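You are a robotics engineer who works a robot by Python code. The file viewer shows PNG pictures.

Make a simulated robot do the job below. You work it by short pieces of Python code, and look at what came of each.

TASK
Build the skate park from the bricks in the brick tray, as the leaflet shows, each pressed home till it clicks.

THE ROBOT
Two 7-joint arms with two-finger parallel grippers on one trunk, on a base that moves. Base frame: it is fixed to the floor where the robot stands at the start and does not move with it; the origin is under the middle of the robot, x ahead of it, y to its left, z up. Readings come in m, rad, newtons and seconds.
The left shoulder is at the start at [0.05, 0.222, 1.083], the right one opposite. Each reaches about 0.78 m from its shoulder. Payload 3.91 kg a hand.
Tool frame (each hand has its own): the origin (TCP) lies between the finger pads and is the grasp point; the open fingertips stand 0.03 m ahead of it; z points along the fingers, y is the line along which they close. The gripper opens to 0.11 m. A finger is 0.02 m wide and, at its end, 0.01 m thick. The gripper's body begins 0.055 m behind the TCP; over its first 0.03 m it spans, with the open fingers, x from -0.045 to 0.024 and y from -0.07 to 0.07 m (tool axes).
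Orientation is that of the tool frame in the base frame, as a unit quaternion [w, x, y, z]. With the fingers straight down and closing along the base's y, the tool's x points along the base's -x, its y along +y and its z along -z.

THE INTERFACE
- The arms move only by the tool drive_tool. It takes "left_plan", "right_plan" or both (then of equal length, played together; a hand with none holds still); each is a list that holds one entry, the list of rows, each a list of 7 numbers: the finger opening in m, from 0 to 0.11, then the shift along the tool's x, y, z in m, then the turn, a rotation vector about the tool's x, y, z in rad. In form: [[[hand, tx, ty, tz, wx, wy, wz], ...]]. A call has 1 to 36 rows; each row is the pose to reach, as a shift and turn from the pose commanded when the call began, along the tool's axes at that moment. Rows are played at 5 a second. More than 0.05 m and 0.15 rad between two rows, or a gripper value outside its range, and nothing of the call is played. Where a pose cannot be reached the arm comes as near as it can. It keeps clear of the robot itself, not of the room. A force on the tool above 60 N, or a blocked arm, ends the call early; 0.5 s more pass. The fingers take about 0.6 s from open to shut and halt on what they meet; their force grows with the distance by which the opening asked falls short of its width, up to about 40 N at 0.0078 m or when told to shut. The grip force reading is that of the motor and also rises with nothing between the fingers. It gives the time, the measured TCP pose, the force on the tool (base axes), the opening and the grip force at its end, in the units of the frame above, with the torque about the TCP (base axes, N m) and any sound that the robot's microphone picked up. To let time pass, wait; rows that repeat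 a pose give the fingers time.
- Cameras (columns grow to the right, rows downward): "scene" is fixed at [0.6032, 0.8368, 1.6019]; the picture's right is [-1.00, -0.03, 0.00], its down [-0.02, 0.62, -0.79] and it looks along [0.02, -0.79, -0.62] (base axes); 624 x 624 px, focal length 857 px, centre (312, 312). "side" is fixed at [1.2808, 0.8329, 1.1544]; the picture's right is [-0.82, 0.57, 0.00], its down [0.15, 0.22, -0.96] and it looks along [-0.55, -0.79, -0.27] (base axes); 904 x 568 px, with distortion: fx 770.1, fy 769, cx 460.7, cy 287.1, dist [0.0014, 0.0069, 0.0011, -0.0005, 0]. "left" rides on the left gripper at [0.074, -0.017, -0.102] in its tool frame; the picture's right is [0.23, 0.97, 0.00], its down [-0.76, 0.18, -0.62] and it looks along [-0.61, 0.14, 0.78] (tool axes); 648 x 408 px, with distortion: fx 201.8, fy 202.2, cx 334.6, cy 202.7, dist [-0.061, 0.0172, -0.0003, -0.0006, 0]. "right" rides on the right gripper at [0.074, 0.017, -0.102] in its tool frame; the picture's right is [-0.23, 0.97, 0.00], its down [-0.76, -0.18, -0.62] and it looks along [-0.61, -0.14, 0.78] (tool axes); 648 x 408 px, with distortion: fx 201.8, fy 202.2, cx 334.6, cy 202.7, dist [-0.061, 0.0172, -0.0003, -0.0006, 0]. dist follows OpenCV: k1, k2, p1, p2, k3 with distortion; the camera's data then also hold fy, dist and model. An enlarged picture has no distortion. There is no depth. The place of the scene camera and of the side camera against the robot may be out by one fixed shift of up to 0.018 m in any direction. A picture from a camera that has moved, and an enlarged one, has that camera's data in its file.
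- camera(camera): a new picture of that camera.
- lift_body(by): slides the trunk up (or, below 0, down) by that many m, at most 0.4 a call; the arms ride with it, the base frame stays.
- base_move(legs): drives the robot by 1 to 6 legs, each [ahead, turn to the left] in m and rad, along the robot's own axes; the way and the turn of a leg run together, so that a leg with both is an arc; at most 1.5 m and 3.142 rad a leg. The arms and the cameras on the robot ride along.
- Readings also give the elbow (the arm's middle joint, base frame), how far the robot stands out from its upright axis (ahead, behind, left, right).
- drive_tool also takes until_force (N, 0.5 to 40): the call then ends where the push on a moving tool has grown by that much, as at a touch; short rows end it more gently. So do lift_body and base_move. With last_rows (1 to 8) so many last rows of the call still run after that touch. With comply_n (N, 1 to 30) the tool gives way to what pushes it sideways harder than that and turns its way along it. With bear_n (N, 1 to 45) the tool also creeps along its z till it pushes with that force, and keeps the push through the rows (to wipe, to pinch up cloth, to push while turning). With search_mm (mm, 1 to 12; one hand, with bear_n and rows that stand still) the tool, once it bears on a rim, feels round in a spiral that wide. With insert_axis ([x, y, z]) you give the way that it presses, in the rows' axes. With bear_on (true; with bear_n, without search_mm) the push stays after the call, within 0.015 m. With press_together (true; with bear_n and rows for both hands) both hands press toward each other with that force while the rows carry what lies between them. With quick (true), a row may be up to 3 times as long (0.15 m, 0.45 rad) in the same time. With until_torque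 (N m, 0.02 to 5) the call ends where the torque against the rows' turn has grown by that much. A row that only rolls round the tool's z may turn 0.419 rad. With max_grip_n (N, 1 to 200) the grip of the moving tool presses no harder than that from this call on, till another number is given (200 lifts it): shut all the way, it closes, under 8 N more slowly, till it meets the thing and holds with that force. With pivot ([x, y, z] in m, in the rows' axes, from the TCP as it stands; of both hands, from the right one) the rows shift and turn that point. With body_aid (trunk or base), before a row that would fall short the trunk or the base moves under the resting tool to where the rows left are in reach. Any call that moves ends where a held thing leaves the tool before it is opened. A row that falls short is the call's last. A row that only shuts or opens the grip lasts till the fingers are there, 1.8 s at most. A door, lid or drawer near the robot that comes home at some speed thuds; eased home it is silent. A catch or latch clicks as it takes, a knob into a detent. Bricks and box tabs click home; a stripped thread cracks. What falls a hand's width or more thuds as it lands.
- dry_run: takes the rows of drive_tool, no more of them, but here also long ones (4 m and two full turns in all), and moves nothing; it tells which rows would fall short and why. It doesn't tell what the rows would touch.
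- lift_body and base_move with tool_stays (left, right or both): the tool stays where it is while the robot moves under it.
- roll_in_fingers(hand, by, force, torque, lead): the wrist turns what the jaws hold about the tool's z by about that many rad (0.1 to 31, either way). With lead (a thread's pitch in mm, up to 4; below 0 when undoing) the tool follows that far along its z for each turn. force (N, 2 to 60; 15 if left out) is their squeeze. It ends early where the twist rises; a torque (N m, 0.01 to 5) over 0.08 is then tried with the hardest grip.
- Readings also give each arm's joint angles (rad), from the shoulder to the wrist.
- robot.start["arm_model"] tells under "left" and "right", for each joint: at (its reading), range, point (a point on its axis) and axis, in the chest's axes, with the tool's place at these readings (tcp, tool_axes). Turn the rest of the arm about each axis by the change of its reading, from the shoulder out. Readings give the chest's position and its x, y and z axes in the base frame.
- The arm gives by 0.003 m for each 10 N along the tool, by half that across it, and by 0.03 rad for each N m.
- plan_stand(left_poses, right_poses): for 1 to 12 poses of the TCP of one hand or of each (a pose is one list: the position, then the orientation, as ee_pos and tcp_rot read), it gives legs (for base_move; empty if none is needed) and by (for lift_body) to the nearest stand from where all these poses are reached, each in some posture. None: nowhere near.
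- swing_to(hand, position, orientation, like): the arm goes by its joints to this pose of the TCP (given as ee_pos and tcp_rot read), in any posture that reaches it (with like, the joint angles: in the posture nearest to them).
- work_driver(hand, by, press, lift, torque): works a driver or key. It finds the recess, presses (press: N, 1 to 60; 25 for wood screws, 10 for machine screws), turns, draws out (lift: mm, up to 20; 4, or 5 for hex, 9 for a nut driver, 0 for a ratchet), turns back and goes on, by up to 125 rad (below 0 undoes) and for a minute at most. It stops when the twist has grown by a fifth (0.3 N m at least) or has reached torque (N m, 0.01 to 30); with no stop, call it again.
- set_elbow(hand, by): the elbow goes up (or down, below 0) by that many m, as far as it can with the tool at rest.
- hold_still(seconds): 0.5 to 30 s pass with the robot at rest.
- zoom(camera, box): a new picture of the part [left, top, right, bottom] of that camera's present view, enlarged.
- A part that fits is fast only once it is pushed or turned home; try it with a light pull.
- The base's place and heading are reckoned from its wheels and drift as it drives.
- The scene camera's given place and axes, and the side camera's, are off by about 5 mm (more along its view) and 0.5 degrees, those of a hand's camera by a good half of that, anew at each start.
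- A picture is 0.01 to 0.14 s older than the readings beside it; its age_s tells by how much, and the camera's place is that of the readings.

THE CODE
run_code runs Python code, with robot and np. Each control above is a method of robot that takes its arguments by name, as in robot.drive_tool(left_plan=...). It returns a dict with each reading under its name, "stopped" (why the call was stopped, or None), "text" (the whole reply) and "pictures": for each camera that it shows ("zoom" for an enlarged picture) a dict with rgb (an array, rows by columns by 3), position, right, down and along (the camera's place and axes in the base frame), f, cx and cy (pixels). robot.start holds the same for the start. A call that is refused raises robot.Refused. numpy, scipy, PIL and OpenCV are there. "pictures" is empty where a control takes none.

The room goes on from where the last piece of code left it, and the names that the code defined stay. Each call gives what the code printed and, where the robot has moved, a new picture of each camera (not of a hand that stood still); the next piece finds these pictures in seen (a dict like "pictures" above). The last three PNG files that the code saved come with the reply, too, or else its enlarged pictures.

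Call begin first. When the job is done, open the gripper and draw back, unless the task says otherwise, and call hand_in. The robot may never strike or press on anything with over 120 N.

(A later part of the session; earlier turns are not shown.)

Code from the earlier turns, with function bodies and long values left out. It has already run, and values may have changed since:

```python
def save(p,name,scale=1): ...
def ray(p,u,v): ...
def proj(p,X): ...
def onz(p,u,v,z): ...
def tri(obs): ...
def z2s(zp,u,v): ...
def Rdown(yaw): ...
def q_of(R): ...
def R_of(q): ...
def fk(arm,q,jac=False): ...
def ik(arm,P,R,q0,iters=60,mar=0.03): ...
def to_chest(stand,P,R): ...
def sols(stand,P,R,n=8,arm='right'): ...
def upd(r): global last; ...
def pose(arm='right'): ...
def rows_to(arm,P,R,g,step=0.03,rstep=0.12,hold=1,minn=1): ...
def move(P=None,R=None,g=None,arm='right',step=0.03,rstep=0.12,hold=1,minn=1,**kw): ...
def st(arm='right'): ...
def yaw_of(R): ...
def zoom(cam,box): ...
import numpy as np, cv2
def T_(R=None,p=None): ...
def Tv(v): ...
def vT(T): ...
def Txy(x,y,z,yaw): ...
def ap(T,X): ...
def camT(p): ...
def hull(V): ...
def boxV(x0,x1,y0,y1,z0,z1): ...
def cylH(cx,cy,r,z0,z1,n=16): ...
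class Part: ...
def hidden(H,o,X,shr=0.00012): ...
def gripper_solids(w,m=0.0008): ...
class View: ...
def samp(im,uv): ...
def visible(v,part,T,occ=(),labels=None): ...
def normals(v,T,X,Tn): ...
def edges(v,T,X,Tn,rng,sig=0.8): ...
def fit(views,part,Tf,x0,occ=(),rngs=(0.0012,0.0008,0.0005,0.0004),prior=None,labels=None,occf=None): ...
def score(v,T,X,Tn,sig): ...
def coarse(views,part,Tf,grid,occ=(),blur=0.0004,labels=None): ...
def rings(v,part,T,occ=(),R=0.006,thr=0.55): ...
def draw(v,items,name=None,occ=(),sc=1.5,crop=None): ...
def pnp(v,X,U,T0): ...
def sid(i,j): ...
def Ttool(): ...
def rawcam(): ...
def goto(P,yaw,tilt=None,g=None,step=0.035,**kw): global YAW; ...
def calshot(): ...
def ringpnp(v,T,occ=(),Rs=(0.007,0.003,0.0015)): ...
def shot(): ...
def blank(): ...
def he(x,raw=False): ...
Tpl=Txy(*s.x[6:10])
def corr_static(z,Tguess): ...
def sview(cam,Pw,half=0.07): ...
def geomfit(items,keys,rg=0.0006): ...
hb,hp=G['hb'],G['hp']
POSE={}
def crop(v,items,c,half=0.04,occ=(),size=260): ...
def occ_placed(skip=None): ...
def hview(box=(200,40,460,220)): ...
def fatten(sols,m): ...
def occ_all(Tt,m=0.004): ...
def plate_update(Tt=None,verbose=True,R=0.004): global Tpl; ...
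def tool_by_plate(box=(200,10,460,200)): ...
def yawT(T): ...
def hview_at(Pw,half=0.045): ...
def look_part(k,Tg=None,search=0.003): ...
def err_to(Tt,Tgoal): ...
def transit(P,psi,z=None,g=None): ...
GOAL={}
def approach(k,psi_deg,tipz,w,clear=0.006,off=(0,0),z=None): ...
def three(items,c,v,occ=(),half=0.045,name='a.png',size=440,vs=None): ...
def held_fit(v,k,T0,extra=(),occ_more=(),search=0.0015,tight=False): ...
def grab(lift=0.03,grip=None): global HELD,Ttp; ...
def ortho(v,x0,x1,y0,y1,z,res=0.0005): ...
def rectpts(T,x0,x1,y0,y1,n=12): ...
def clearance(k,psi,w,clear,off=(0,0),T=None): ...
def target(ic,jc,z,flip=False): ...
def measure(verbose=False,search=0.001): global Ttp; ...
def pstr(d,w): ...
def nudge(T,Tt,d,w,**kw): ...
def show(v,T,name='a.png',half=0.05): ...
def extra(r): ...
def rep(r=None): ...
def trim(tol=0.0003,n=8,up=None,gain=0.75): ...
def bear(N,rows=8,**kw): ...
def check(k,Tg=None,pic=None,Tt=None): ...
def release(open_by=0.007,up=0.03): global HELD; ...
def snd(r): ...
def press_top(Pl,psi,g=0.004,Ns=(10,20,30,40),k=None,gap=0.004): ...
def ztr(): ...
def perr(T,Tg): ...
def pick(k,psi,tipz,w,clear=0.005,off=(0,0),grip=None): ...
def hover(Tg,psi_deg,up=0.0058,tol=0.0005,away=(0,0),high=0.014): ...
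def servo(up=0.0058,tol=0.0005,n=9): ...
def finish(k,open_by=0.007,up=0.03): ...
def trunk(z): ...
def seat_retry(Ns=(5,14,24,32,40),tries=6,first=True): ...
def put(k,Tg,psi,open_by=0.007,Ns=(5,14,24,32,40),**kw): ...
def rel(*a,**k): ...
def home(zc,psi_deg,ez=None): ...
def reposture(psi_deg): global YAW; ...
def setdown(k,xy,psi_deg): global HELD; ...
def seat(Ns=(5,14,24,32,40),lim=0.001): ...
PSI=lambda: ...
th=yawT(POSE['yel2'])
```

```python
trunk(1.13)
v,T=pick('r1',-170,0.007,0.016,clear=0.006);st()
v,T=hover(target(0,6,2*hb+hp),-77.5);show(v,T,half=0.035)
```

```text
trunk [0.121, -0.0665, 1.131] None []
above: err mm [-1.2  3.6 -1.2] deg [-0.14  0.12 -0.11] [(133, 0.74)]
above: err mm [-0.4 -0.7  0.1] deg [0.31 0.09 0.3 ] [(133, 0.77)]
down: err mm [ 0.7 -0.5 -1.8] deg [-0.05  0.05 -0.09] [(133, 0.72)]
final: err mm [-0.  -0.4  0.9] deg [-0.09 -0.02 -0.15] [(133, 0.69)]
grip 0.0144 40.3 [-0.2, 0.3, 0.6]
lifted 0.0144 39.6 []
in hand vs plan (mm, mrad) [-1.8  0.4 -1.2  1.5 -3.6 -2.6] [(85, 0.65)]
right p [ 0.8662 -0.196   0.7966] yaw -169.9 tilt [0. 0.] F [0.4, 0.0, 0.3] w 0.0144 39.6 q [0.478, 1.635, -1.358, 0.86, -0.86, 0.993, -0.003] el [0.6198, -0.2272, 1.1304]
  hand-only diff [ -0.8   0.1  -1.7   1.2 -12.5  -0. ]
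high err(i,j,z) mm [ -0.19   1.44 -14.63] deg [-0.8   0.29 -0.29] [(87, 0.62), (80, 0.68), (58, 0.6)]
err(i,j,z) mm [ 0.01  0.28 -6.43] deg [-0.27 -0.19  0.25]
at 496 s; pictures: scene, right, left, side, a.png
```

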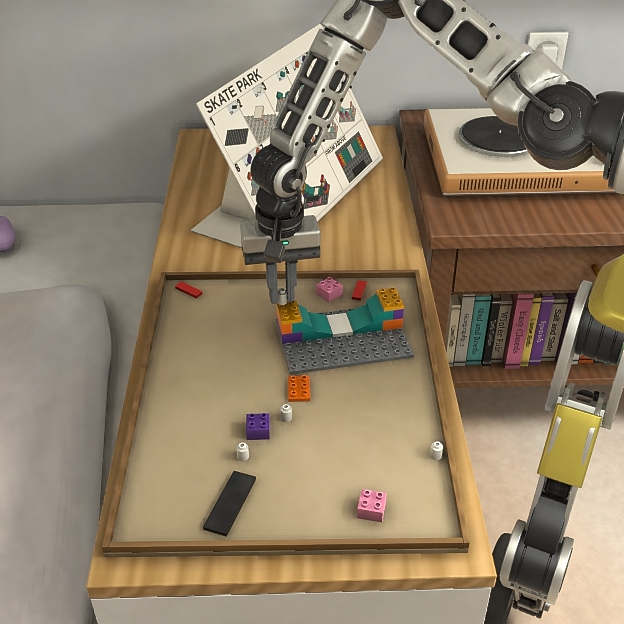

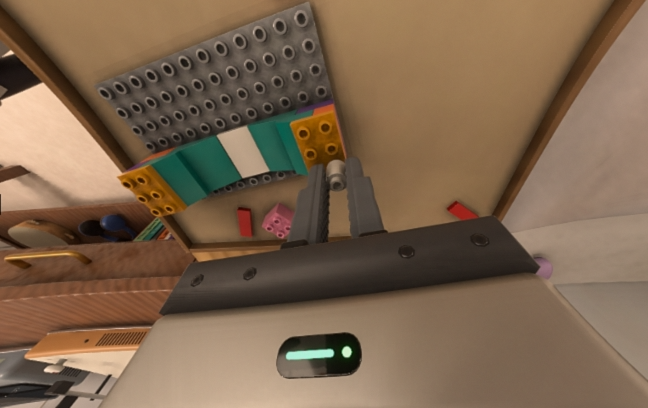

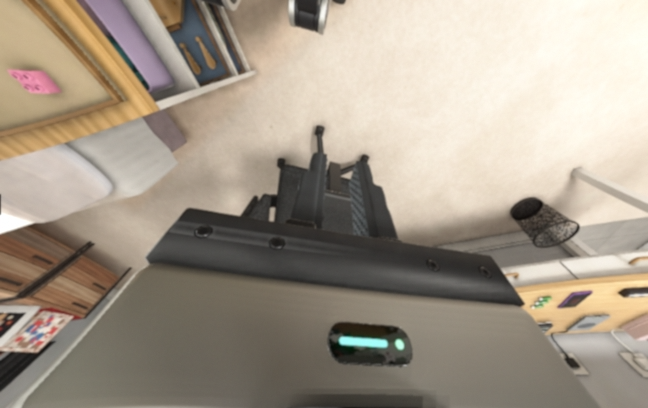

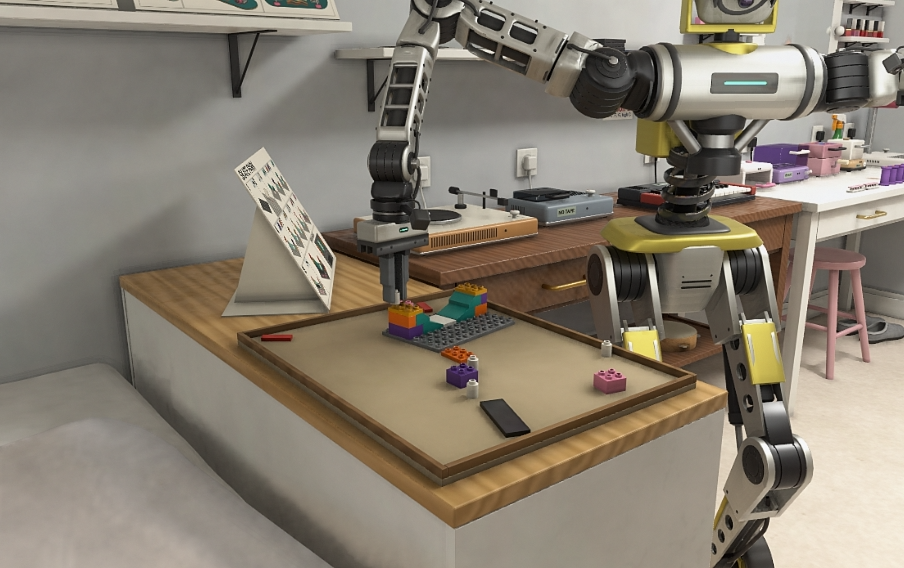

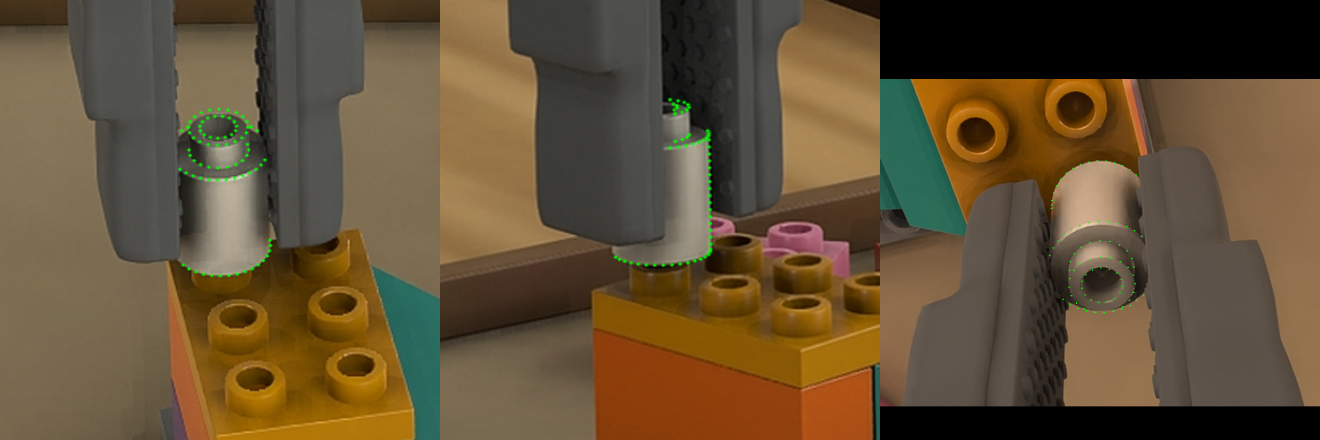

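```python
if seat_retry(Ns=(3,8,14,22)):finish('r1')
else:show(*GOAL['last'])
```

```text
plate moved [-0.1   0.16] 0.1 48 0.06
3 N: err(i,j,z) mm [ 0.12 -0.22 -2.92] deg [-0.24 -0.22  0.35] F [-0.3, 0.7, 2.5] slip [ 0.  -0.   0.1] []
8 N: err(i,j,z) mm [ 0.13 -0.25 -0.37] deg [-0.41 -0.23  0.36] F [-0.5, -0.2, 7.8] slip [-0.  0. -0.] ['heard: click']
[]
released []
check r1 err(i,j,z) mm [ 0.08 -0.22  0.05] deg [-0.34 -0.08 -0.  ] [(123, 0.85), (122, 0.8)]
PLACED r1
at 506 s; pictures: scene, right, side, a.png
```

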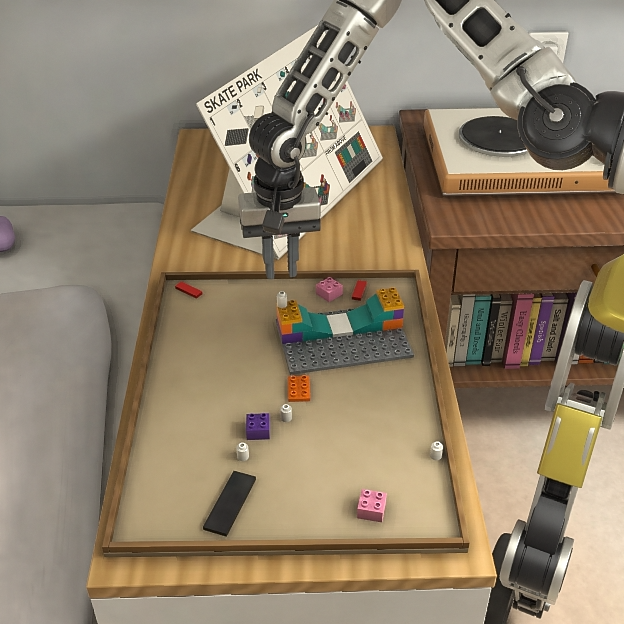

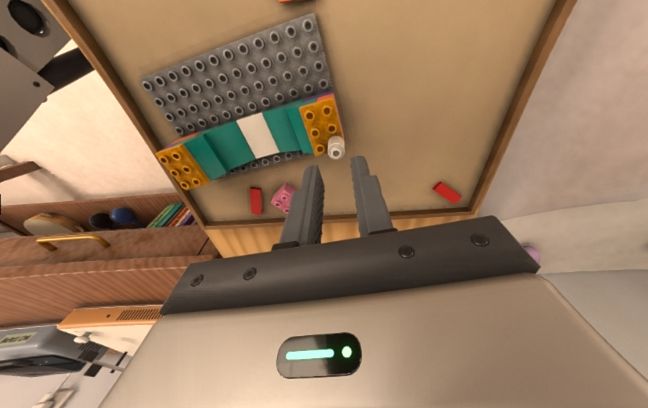

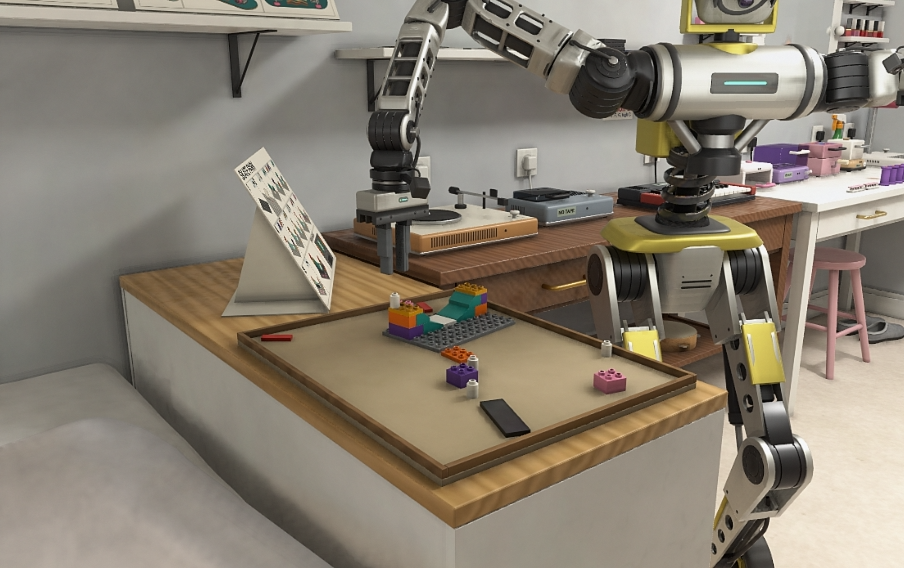

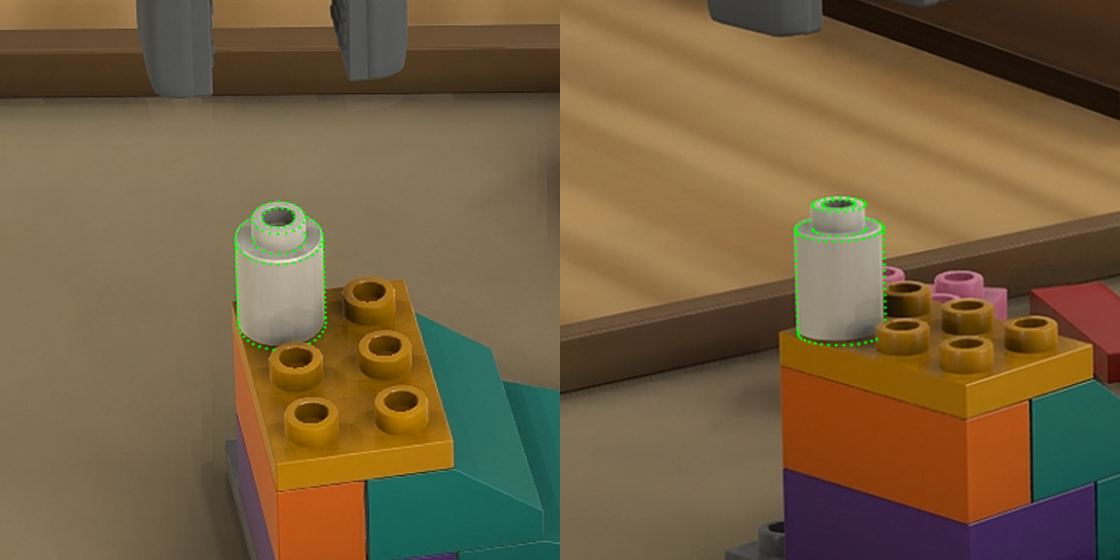

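```python
for k in ('r2','r3','r4'):print(k,[(a,clearance(k,np.radians(a),0.0156,0.005)[0]) for a in (0,3,-20,-45,-80,-90,-135)])
v,T=pick('r3',-85,0.007,0.016,clear=0.006)
put('r3',target(0,4,2*hb+hp),-77.5,Ns=(3,8,14,22))
```

```text
r2 [(0, ('orplate', np.float64(9.5))), (3, ('orplate', np.float64(9.4))), (-20, ('pur22', np.float64(4.7))), (-45, ('pur22', np.float64(0.5))), (-80, ('pur22', np.float64(1.2))), (-90, ('pur22', np.float64(-0.2))), (-135, ('pur22', np.float64(12.7)))]
r3 [(0, ('black', np.float64(6.6))), (3, ('black', np.float64(6.1))), (-20, ('pur22', np.float64(6.2))), (-45, ('black', np.float64(6.2))), (-80, ('black', np.float64(17.4))), (-90, ('black', np.float64(19.4))), (-135, ('black', np.float64(11.2)))]
r4 [(0, ('wall', np.float64(2.2))), (3, ('wall', np.float64(3.2))), (-20, ('wall', np.float64(-4.8))), (-45, ('wall', np.float64(-10.3))), (-80, ('wall', np.float64(-10.6))), (-90, ('wall', np.float64(-10.0))), (-135, ('wall', np.float64(-9.5)))]
above: err mm [ 0.6 -0.8 -2.4] deg [-0.1   0.01  0.16] [(134, 0.76)]
down: err mm [-0.5  0.4 -1.5] deg [-0.05 -0.    0.13] [(134, 0.74)]
final: err mm [-0.6  0.4 -0.9] deg [-0.02  0.06 -0.39] [(134, 0.78)]
grip 0.0142 39.9 [0.5, 0.2, -0.8]
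lifted 0.0142 40.0 []
in hand vs plan (mm, mrad) [ -0.6  -0.2  -1.3 -12.9   2.3  -6.8] [(87, 0.74)]
  hand-only diff [-0.1 -0.6 -1.5 11.2  1.1  0. ]
high err(i,j,z) mm [  0.25  -2.19 -14.88] deg [-0.83  0.28 -0.12] [(87, 0.64), (82, 0.6), (64, 0.7)]
err(i,j,z) mm [ 0.41 -0.34 -6.05] deg [ 0.18  0.2  -0.11]
err(i,j,z) mm [ 0.41 -0.26 -6.18] deg [ 0.32  0.16 -0.1 ]
plate moved [0.29 0.1 ] -0.03 48 0.06
3 N: err(i,j,z) mm [ 0.26 -0.19 -3.29] deg [ 0.11  0.15 -0.13] F [0.3, 0.3, 2.9] slip [ 0. -0.  0.] []
8 N: err(i,j,z) mm [ 0.24 -0.17 -0.51] deg [-0.06  0.1  -0.09] F [-1.7, -0.3, 9.9] slip [-0. -0. -0.] ['heard: click']
[]
released []
check r3 err(i,j,z) mm [ 0.2  -0.15  0.01] deg [0.3  0.15 0.  ] [(127, 0.8), (127, 0.8)]
PLACED r3
right p [ 0.6863 -0.1659  0.8713] yaw -77.8 tilt [-0.21  1.2 ] F [0.5, 0.8, -0.5] w 0.0224 0.1 q [0.548, 2.248, -1.456, 1.984, -1.148, 0.688, -1.056] el [0.5331, -0.2886, 1.2781]
at 529 s; pictures: scene, right, side, a.png
```

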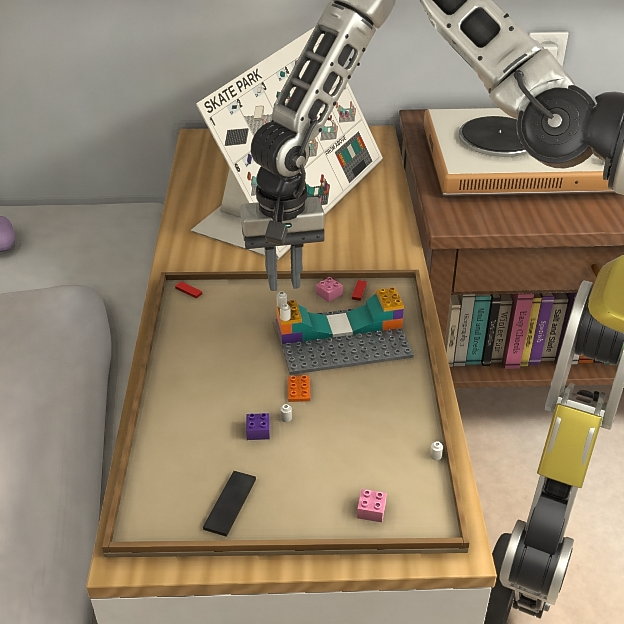

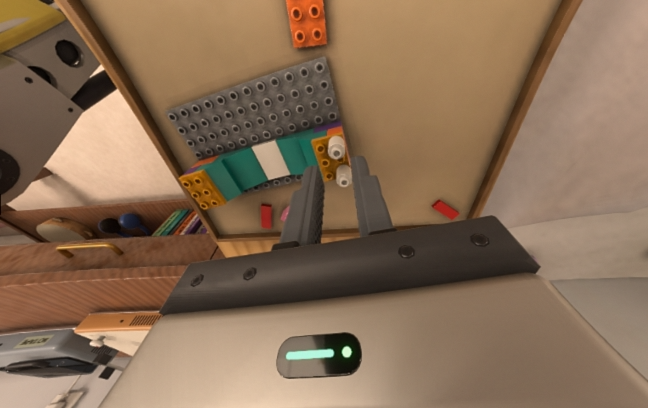

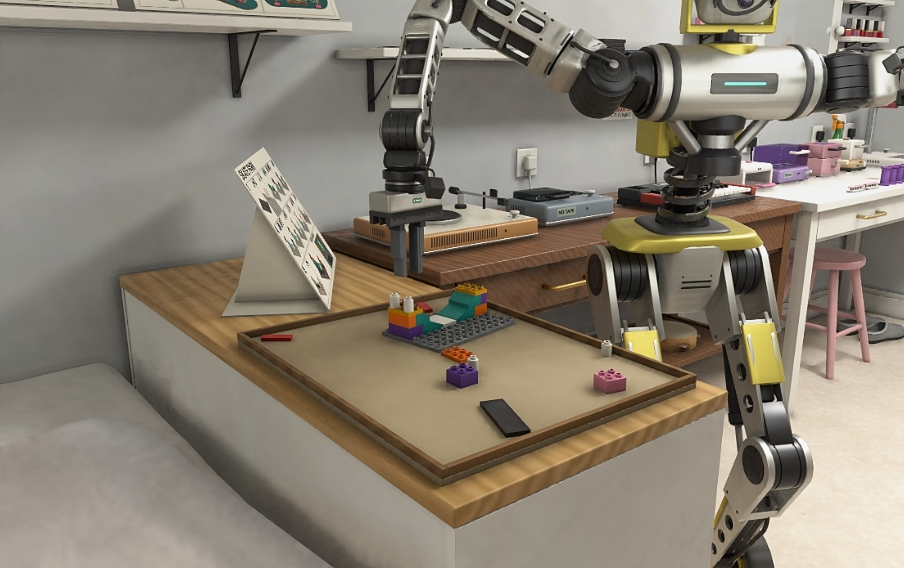

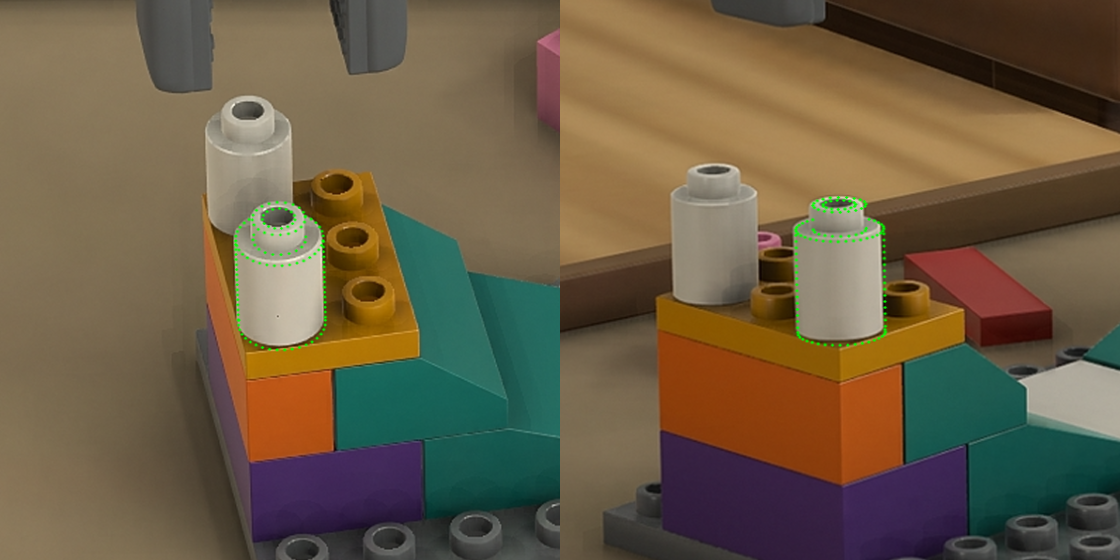

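```python
print(clearance('r2',np.radians(-150),0.0156,0.006))
home(1.21,-120,ez=1.20)
v,T=pick('r2',-150,0.007,0.016,clear=0.006)
put('r2',target(11,6,2*hb+hp),-77.5,Ns=(3,8,14,22))
```

```text
[('orplate', np.float64(7.9)), ('pur22', np.float64(15.1))]
trunk [0.121, -0.0669, 1.2096] None []
[]
right p [ 0.6812 -0.1203  0.8545] yaw -119.7 tilt [-0.03 -0.41] F [0.1, -0.3, -0.3] w 0.0224 0.1 q [1.501, 2.011, -2.119, 1.895, -1.761, 0.99, 0.044] el [0.5544, -0.3217, 1.2065]
above: err mm [-0.2  1.5 -0.3] deg [-0.41  0.23 -0.05] [(133, 0.75)]
above: err mm [-0.6  0.3 -0.5] deg [ 0.12 -0.09 -0.04] [(133, 0.75)]
down: err mm [-1.  -1.2 -0.5] deg [ 0.08 -0.17 -0.07] [(133, 0.77)]
final: err mm [ 1.3  0.  -0.6] deg [ 0.09  0.36 -0.08] [(133, 0.74)]
grip 0.0144 40.2 [-0.4, 0.0, 0.0]
lifted 0.0144 40.0 []
in hand vs plan (mm, mrad) [-0.1  0.5 -1.8 -5.8  3.4 -1.4] [(88, 0.61)]
  hand-only diff [-0.8 -0.3 -1.9  5.1 -8.1  0. ]
high err(i,j,z) mm [ -1.17   2.68 -13.55] deg [-1.06  0.35  0.27] [(88, 0.64), (81, 0.65), (63, 0.76)]
err(i,j,z) mm [ 1.07 -0.46 -6.38] deg [ 0.4  -0.03 -0.19]
err(i,j,z) mm [ 0.07 -0.23 -6.42] deg [-0.32  0.12 -0.2 ]
plate moved [-0.15 -0.21] 0.09 48 0.05
3 N: err(i,j,z) mm [ 0.14 -0.17 -3.56] deg [-0.24  0.09 -0.11] F [0.1, -0.2, 2.9] slip [-0.  0. -0.] []
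8 N: err(i,j,z) mm [ 0.12 -0.31 -0.32] deg [-0.51  0.09 -0.06] F [0.9, -1.1, 9.7] slip [-0.1 -0.1 -0.2] ['heard: click']
[]
released []
check r2 err(i,j,z) mm [ 0.03 -0.22 -0.05] deg [-0.45  0.08 -0.  ] [(125, 0.85), (115, 0.83)]
PLACED r2
right p [ 0.5241 -0.2417  0.873 ] yaw -77.5 tilt [0.31 0.93] F [0.6, 0.3, -0.2] w 0.0223 0.2 q [0.852, 2.353, -2.217, 2.33, -2.199, 0.391, -0.424] el [0.4883, -0.3397, 1.3323]
at 559 s; pictures: scene, right, left, side, a.png
```

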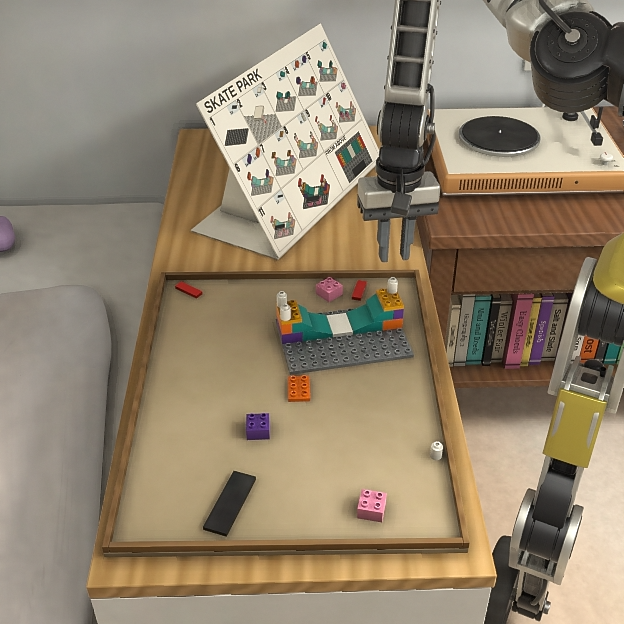

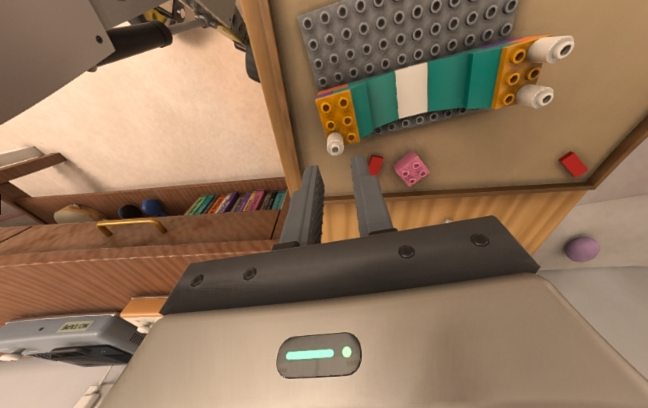

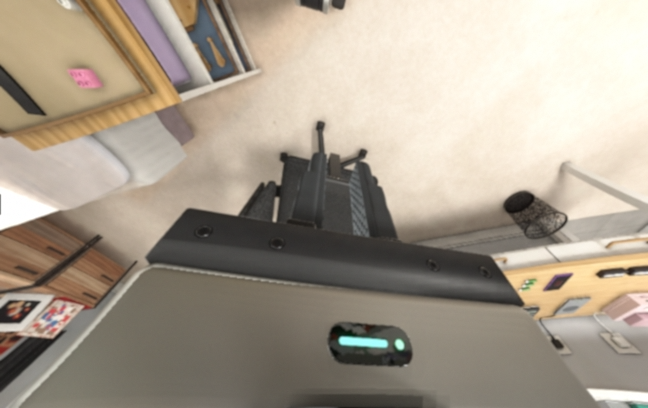

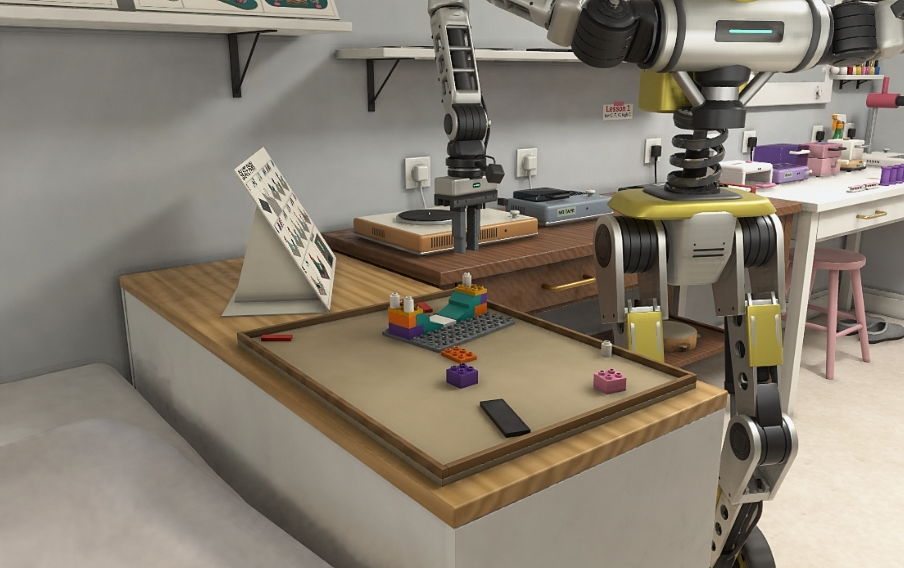

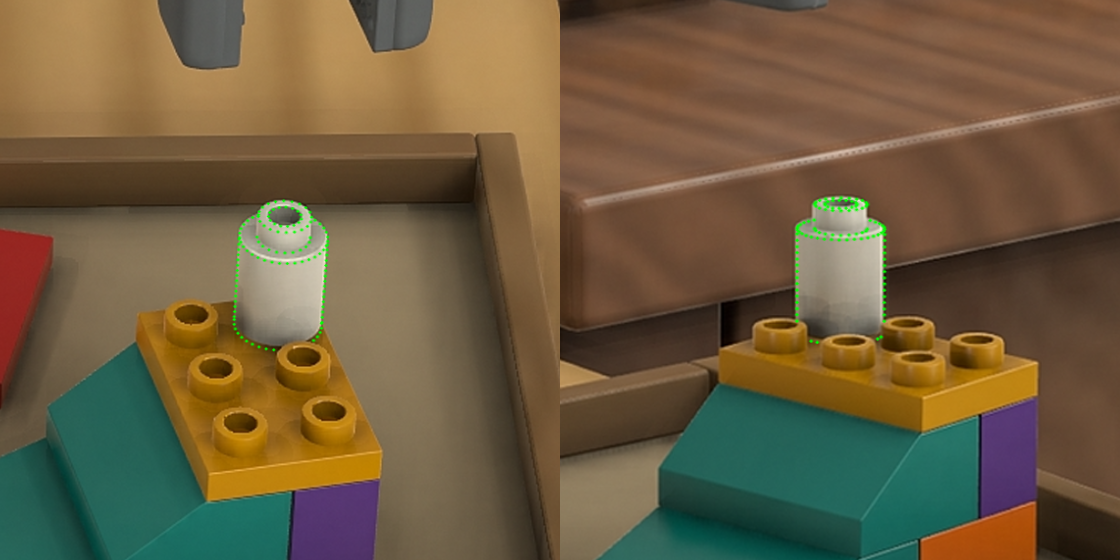

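```python
home(1.21,-150,ez=1.21)
v,T=pick('r4',-177,0.007,0.016,clear=0.005,off=(0.0015,0));st()
home(1.21,-120,ez=1.21)
put('r4',target(11,4,2*hb+hp),-77.5,Ns=(3,8,14,22))
```

```text
right p [ 0.6805 -0.1188  0.8542] yaw -150.6 tilt [-0.06  0.22] F [-1.1, -0.7, 0.1] w 0.0223 0.0 q [1.197, 1.937, -1.955, 1.883, -1.676, 0.831, 0.606] el [0.5696, -0.3005, 1.2387]
above: err mm [-0.8 -1.1 -1.2] deg [-0.17  0.05 -0.36] [(134, 0.76)]
above: err mm [-1.2 -1.2 -0.5] deg [-0.1  -0.34  0.15] [(134, 0.8)]
above: err mm [1.3 0.3 0.3] deg [-0.15  0.17  0.21] [(133, 0.83)]
down: err mm [-1.6  0.1 -1.4] deg [ 0.41 -0.34 -0.28] [(134, 0.72)]
final: err mm [-0.9  0.3 -0.3] deg [-0.01  0.12 -0.  ] [(133, 0.7)]
grip 0.0144 40.2 [0.1, -0.1, -0.3]
lifted 0.0144 40.5 []
in hand vs plan (mm, mrad) [-1.8  0.6 -1.4  4.1  9.8 -0. ] [(85, 0.79)]
right p [0.4729 0.0565 0.796 ] yaw -177.0 tilt [0.11 0.  ] F [-0.8, 0.1, 0.6] w 0.0144 40.5 q [1.079, 1.192, -1.97, 2.162, -2.292, 1.023, 2.332] el [0.6378, -0.1197, 1.1447]
[]
right p [ 0.6823 -0.1208  0.8527] yaw -120.2 tilt [0. 0.] F [0.3, 0.0, 0.3] w 0.0144 40.2 q [1.381, 1.986, -2.044, 1.887, -1.712, 0.935, 0.045] el [0.5598, -0.3154, 1.2188]
  hand-only diff [ -0.8   0.2  -1.8  -1.  -12.7   0. ]
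high err(i,j,z) mm [ -0.16  -0.03 -18.09] deg [-1.65  0.51 -0.12] [(86, 0.65), (67, 0.64), (45, 0.91)]
err(i,j,z) mm [-0.19 -0.58 -6.48] deg [-0.05  0.27 -0.07]
err(i,j,z) mm [-0.12  0.75 -6.5 ] deg [-0.08 -0.25  0.37]
err(i,j,z) mm [ 0.02  0.63 -5.54] deg [-0.12 -0.34 -0.09]
err(i,j,z) mm [-0.14 -0.35 -5.58] deg [ 0.1   0.21 -0.1 ]
plate moved [-0.25 -0.1 ] 0.06 48 0.05
3 N: err(i,j,z) mm [-0.02 -0.14 -3.43] deg [ 0.01  0.08 -0.05] F [0.0, 0.8, 3.0] slip [-0.1  0.  -0.1] []
8 N: err(i,j,z) mm [ 0.01 -0.09 -0.61] deg [-0.25  0.13 -0.08] F [0.4, 0.4, 6.3] slip [ 0. -0.  0.] ['heard: click']
14 N: err(i,j,z) mm [-0.01 -0.08 -0.6 ] deg [-0.15  0.13 -0.1 ] F [-1.0, -0.3, 12.0] slip [0. 0. 0.] []
22 N: err(i,j,z) mm [-0.   -0.13 -0.46] deg [-0.39  0.04 -0.12] F [0.5, -1.9, 22.8] slip [-0.1 -0.  -0.1] []
released []
check r4 err(i,j,z) mm [-0.07 -0.   -0.06] deg [ 0.51 -0.1   0.  ] [(127, 0.83), (122, 0.8)]
PLACED r4
right p [ 0.5133 -0.2084  0.8697] yaw -77.7 tilt [-0.08  1.54] F [-0.5, -1.2, 0.6] w 0.0221 0.1 q [0.963, 2.354, -2.215, 2.41, -2.248, 0.539, -0.347] el [0.4829, -0.354, 1.311]
at 594 s; pictures: scene, right, side, a.png
```

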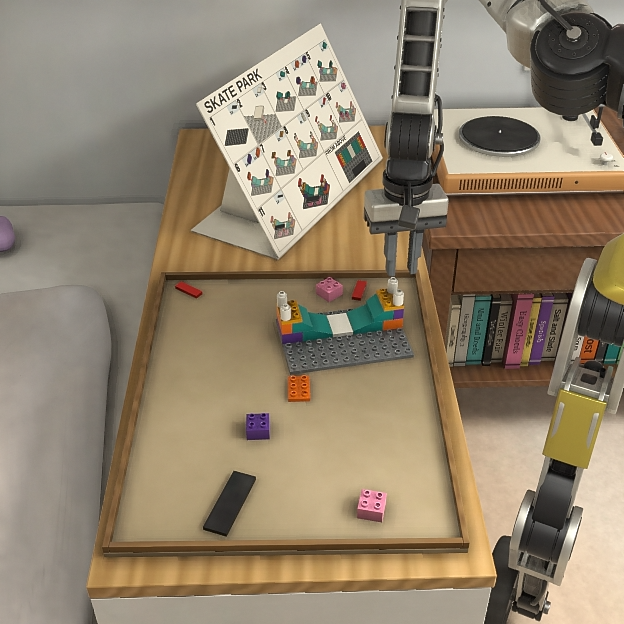

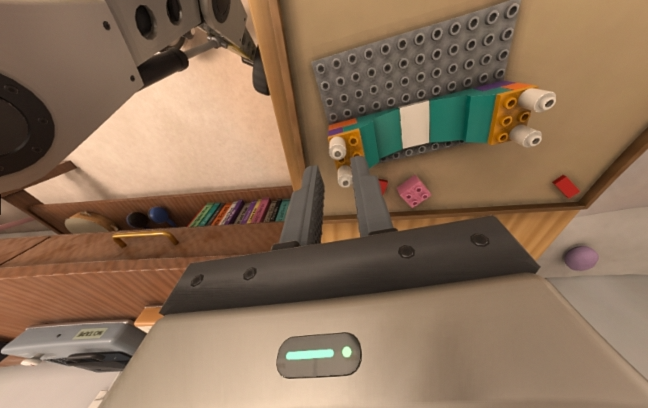

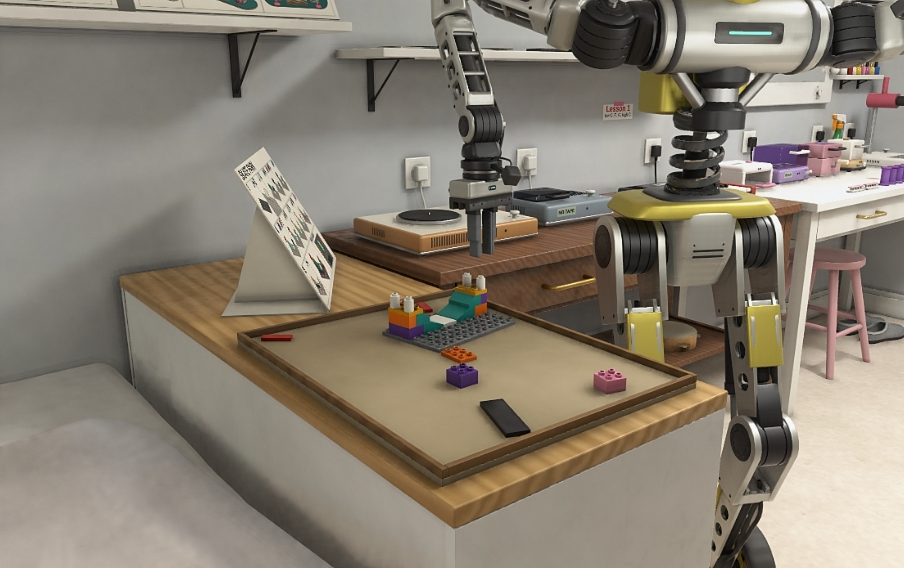

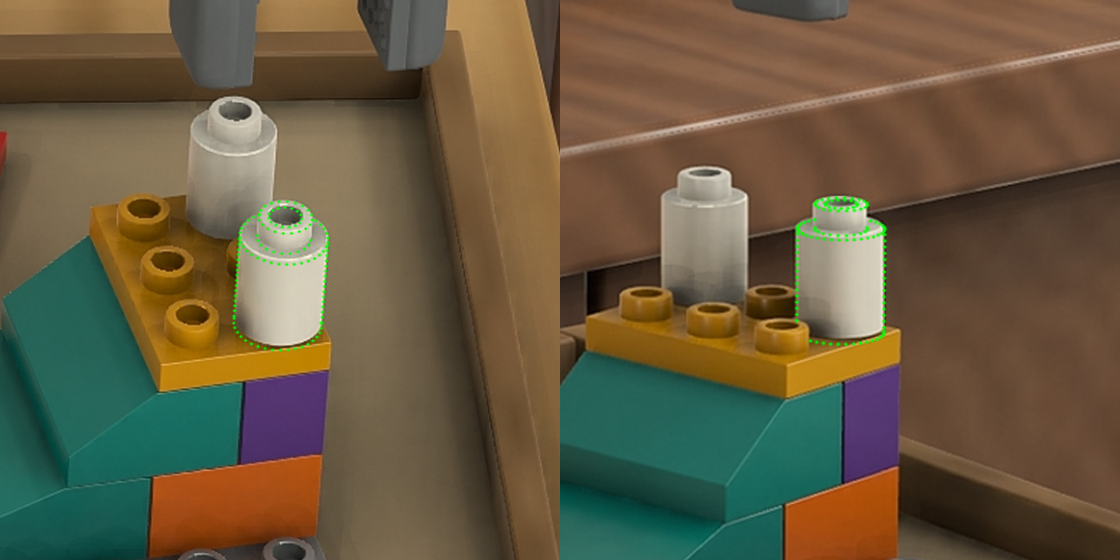

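```python
home(1.21,-100,ez=1.21)
print(clearance('red2',np.radians(-102.3),0.0156,0.004))
v,T=pick('red2',-102,0.0010,0.016,clear=0.004);st()
v,T=hover(target(11,5,3*hb+hp),-77.5);show(v,T,half=0.04)
```

```text
[]
right p [ 0.6815 -0.118   0.855 ] yaw -100.1 tilt [-0.15  0.18] F [0.2, 0.2, -0.6] w 0.0221 0.0 q [1.422, 2.002, -2.042, 1.902, -1.721, 0.979, -0.302] el [0.5537, -0.3211, 1.2078]
[('pink1', np.float64(5.1)), ('wall', np.float64(24.3))]
above: err mm [ 0.4 -0.6 -0.4] deg [0.36 0.18 0.11] [(160, 0.83)]
down: err mm [-1.1  0.1 -2.3] deg [ 0.39 -0.39  0.27] [(159, 0.97)]
!! right hand out of reach, approached as far as the arm can: row 1 (row 1: joint 3, 5 at its end (1 is at the shoulder); short by 0.004 m and 0.017 rad)
final: err mm [-1.1  0.2 -2.4] deg [ 0.4  -0.39  0.27] [(159, 0.96)]
grip 0.0147 39.6 [-0.6, 0.1, -0.2]
lifted 0.0147 39.7 []
in hand vs plan (mm, mrad) [  0.9   0.8  -4.1  -2.4 -59.6   4.7] [(81, 0.77)]
right p [ 0.574  -0.3043  0.7936] yaw -102.7 tilt [-0.45 -0.36] F [-0.5, -0.4, -1.5] w 0.0147 39.7 q [0.754, 1.986, -2.365, 1.901, -2.724, 0.033, 0.674] el [0.5638, -0.2989, 1.2679]
  hand-only diff [ 0.1  0.4 -0.6  5.3 -8.7 -0.2]
high err(i,j,z) mm [ -2.31   1.52 -14.49] deg [ 1.2  -1.2  -0.12] [(77, 0.97), (74, 0.78), (76, 0.84)]
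err(i,j,z) mm [ 0.18  0.25 -5.34] deg [-0.3  -0.07  0.19]
at 609 s; pictures: scene, right, side, a.png
```

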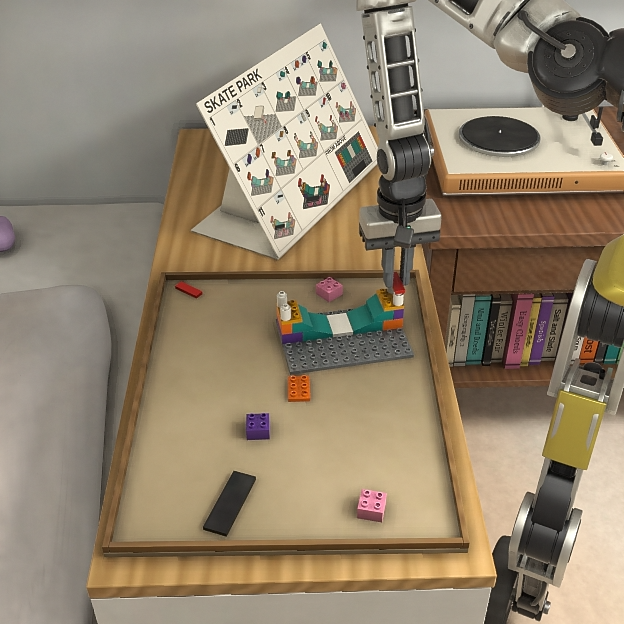

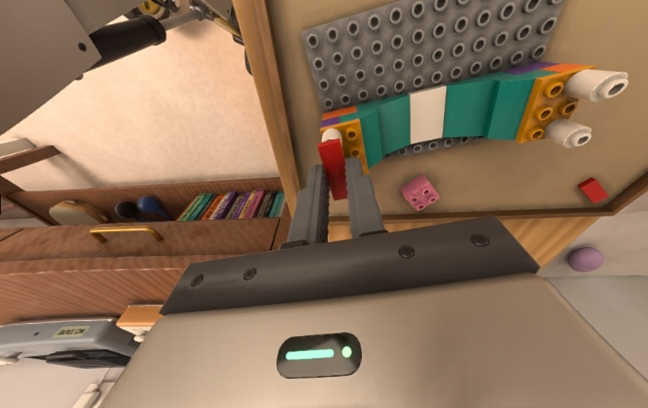

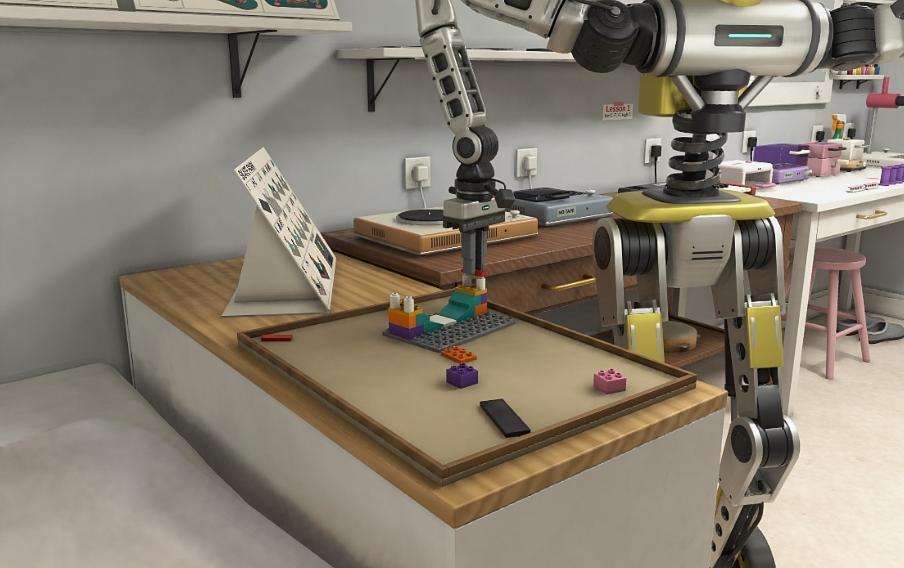

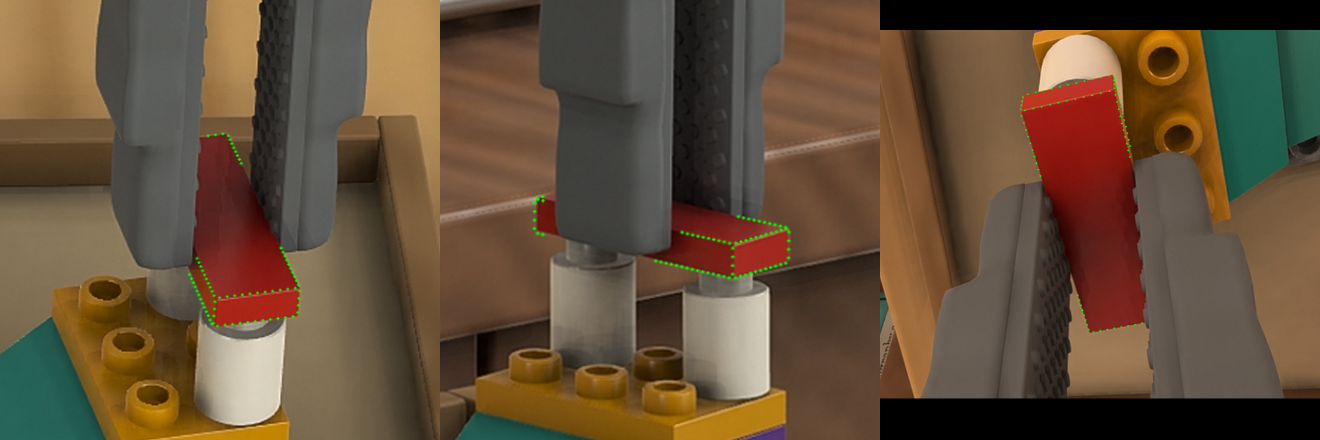

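```python
if seat_retry(Ns=(3,8,14,22)):finish('red2')
else:show(*GOAL['last'],half=0.04)
st()
```

```text
plate moved [-0.18  0.  ] -0.04 48 0.05
3 N: err(i,j,z) mm [ 0.12 -0.42 -3.68] deg [-0.37 -0.23  0.12] F [0.7, -0.6, 3.6] slip [-0.  -0.   0.1] []
8 N: err(i,j,z) mm [ 0.11 -0.14 -0.28] deg [-0.27  0.05  0.24] F [0.9, -1.2, 10.6] slip [ 0.   0.1 -0.1] []
14 N: err(i,j,z) mm [ 0.11 -0.11 -0.06] deg [ 0.11 -0.3   0.21] F [0.1, -0.6, 11.6] slip [-0.  -0.   0.1] ['heard: click']
[]
released []
check red2 err(i,j,z) mm [-0.13  0.01 -0.25] deg [-0.19 -0.41  0.21] [(159, 0.67), (159, 0.92)]
PLACED red2
right p [ 0.5192 -0.2247  0.887 ] yaw -76.4 tilt [-0.33 -1.34] F [-0.5, 0.0, 0.6] w 0.0228 0.0 q [0.447, 2.267, -1.948, 2.424, -2.51, 0.293, 0.072] el [0.531, -0.2818, 1.3605]
at 620 s; pictures: scene, right, side, a.png
```

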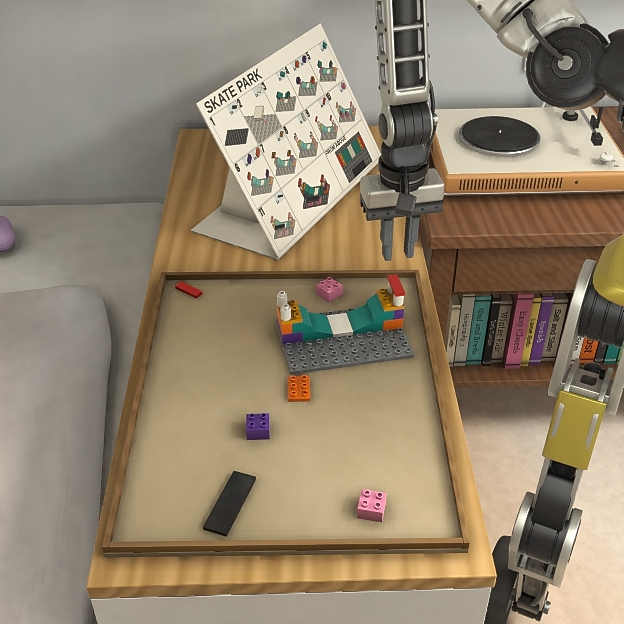

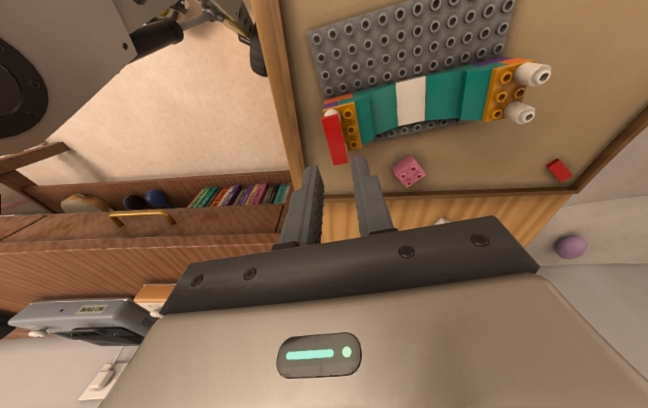

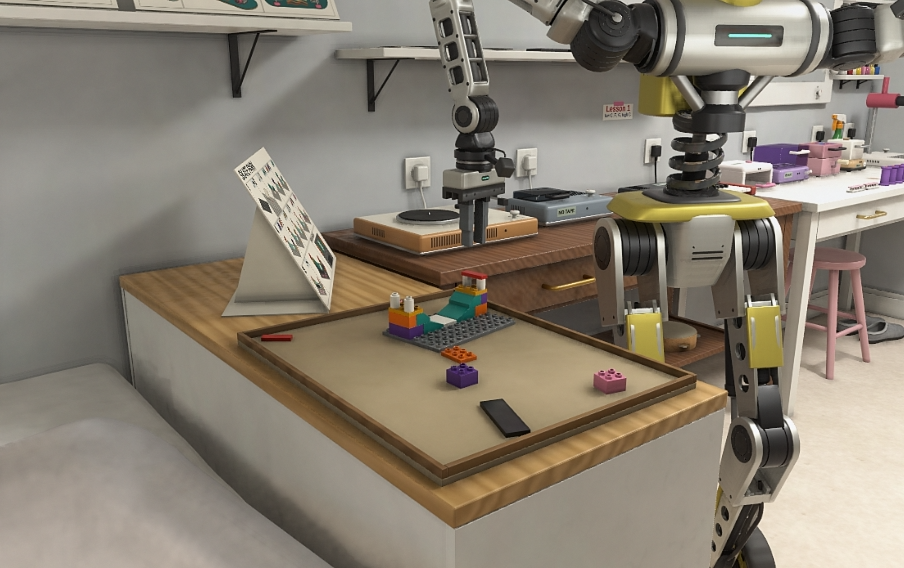

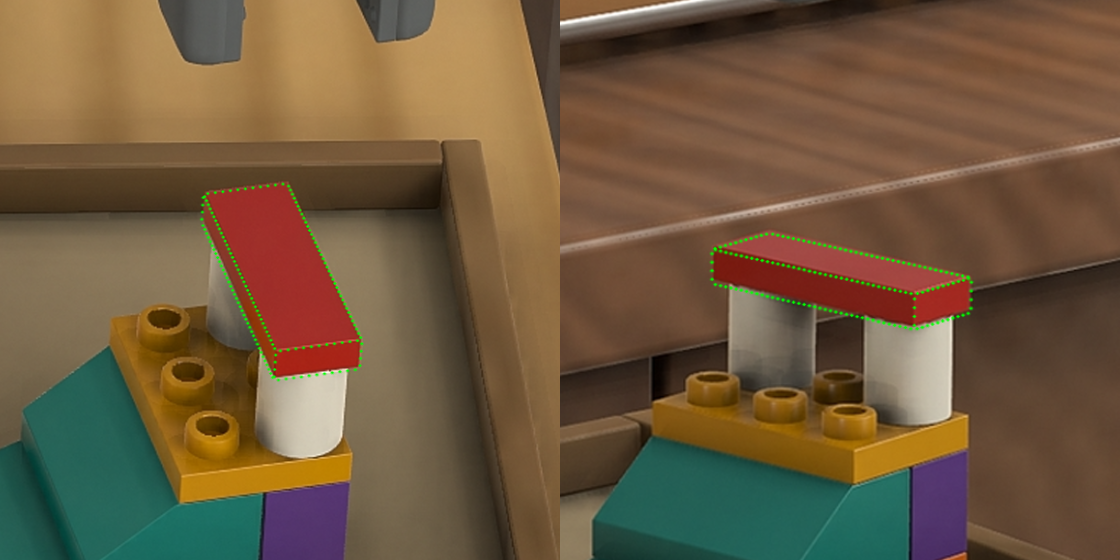

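```python
home(1.21,-70,ez=1.20);trunk(1.11);st()
print(clearance('red1',np.radians(-33.6),0.0156,0.005))
v,T=pick('red1',-34,0.0010,0.016,clear=0.005);st()
put('red1',target(0,5,3*hb+hp),-77.5,Ns=(3,8,14,22))
```

```text
['right hand out of reach, approached as far as the arm can: row 1']
right p [ 0.6811 -0.1196  0.8607] yaw -70.2 tilt [-0.19  0.13] F [-0.8, -0.5, -0.1] w 0.0228 0.0 q [-1.124, 2.522, -0.871, 1.913, -1.712, -0.567, 0.073] el [0.6009, 0.0145, 1.2906]
trunk [0.1206, -0.0668, 1.109] None []
right p [ 0.6817 -0.1202  0.86  ] yaw -70.0 tilt [-0.19  0.13] F [0.2, 0.2, 0.4] w 0.0228 0.0 q [-0.581, 2.56, -1.072, 2.03, -2.475, -0.442, 0.621] el [0.5649, -0.0519, 1.3067]
[('wall', np.float64(10.1)), ('plate', np.float64(158.1))]
above: err mm [ 0.6 -0.6 -0.5] deg [ 0.1   0.18 -0.07] [(160, 0.94)]
!! right hand out of reach, approached as far as the arm can: row 3 (row 3: joint 1, 5 at its end (1 is at the shoulder); short by 0.005 m and 0.0 rad)
down: err mm [  1.3  -0.4 -10.7] deg [0.04 0.32 0.4 ] [(160, 0.9)]
Traceback (most recent call last):
  File "code55", line 3, in <module>
    v,T=pick('red1',-34,0.0010,0.016,clear=0.005);st()
        ~~~~^^^^^^^^^^^^^^^^^^^^^^^^^^^^^^^^^^^^^
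  File "code32", line 19, in pick
    approach(k,psi,tipz+0.0005,w,clear,off,z=ztr());return grab(grip=grip)
                                                           ~~~~^^^^^^^^^^^
  File "code22", line 16, in grab
    if np.abs(d).max()>0.004:raise RuntimeError('big error')
                             ^^^^^^^^^^^^^^^^^^^^^^^^^^^^^^^
RuntimeError: big error
at 629 s; pictures: scene, right, left, side, 1505_zoom.png, 1507_zoom.png
```

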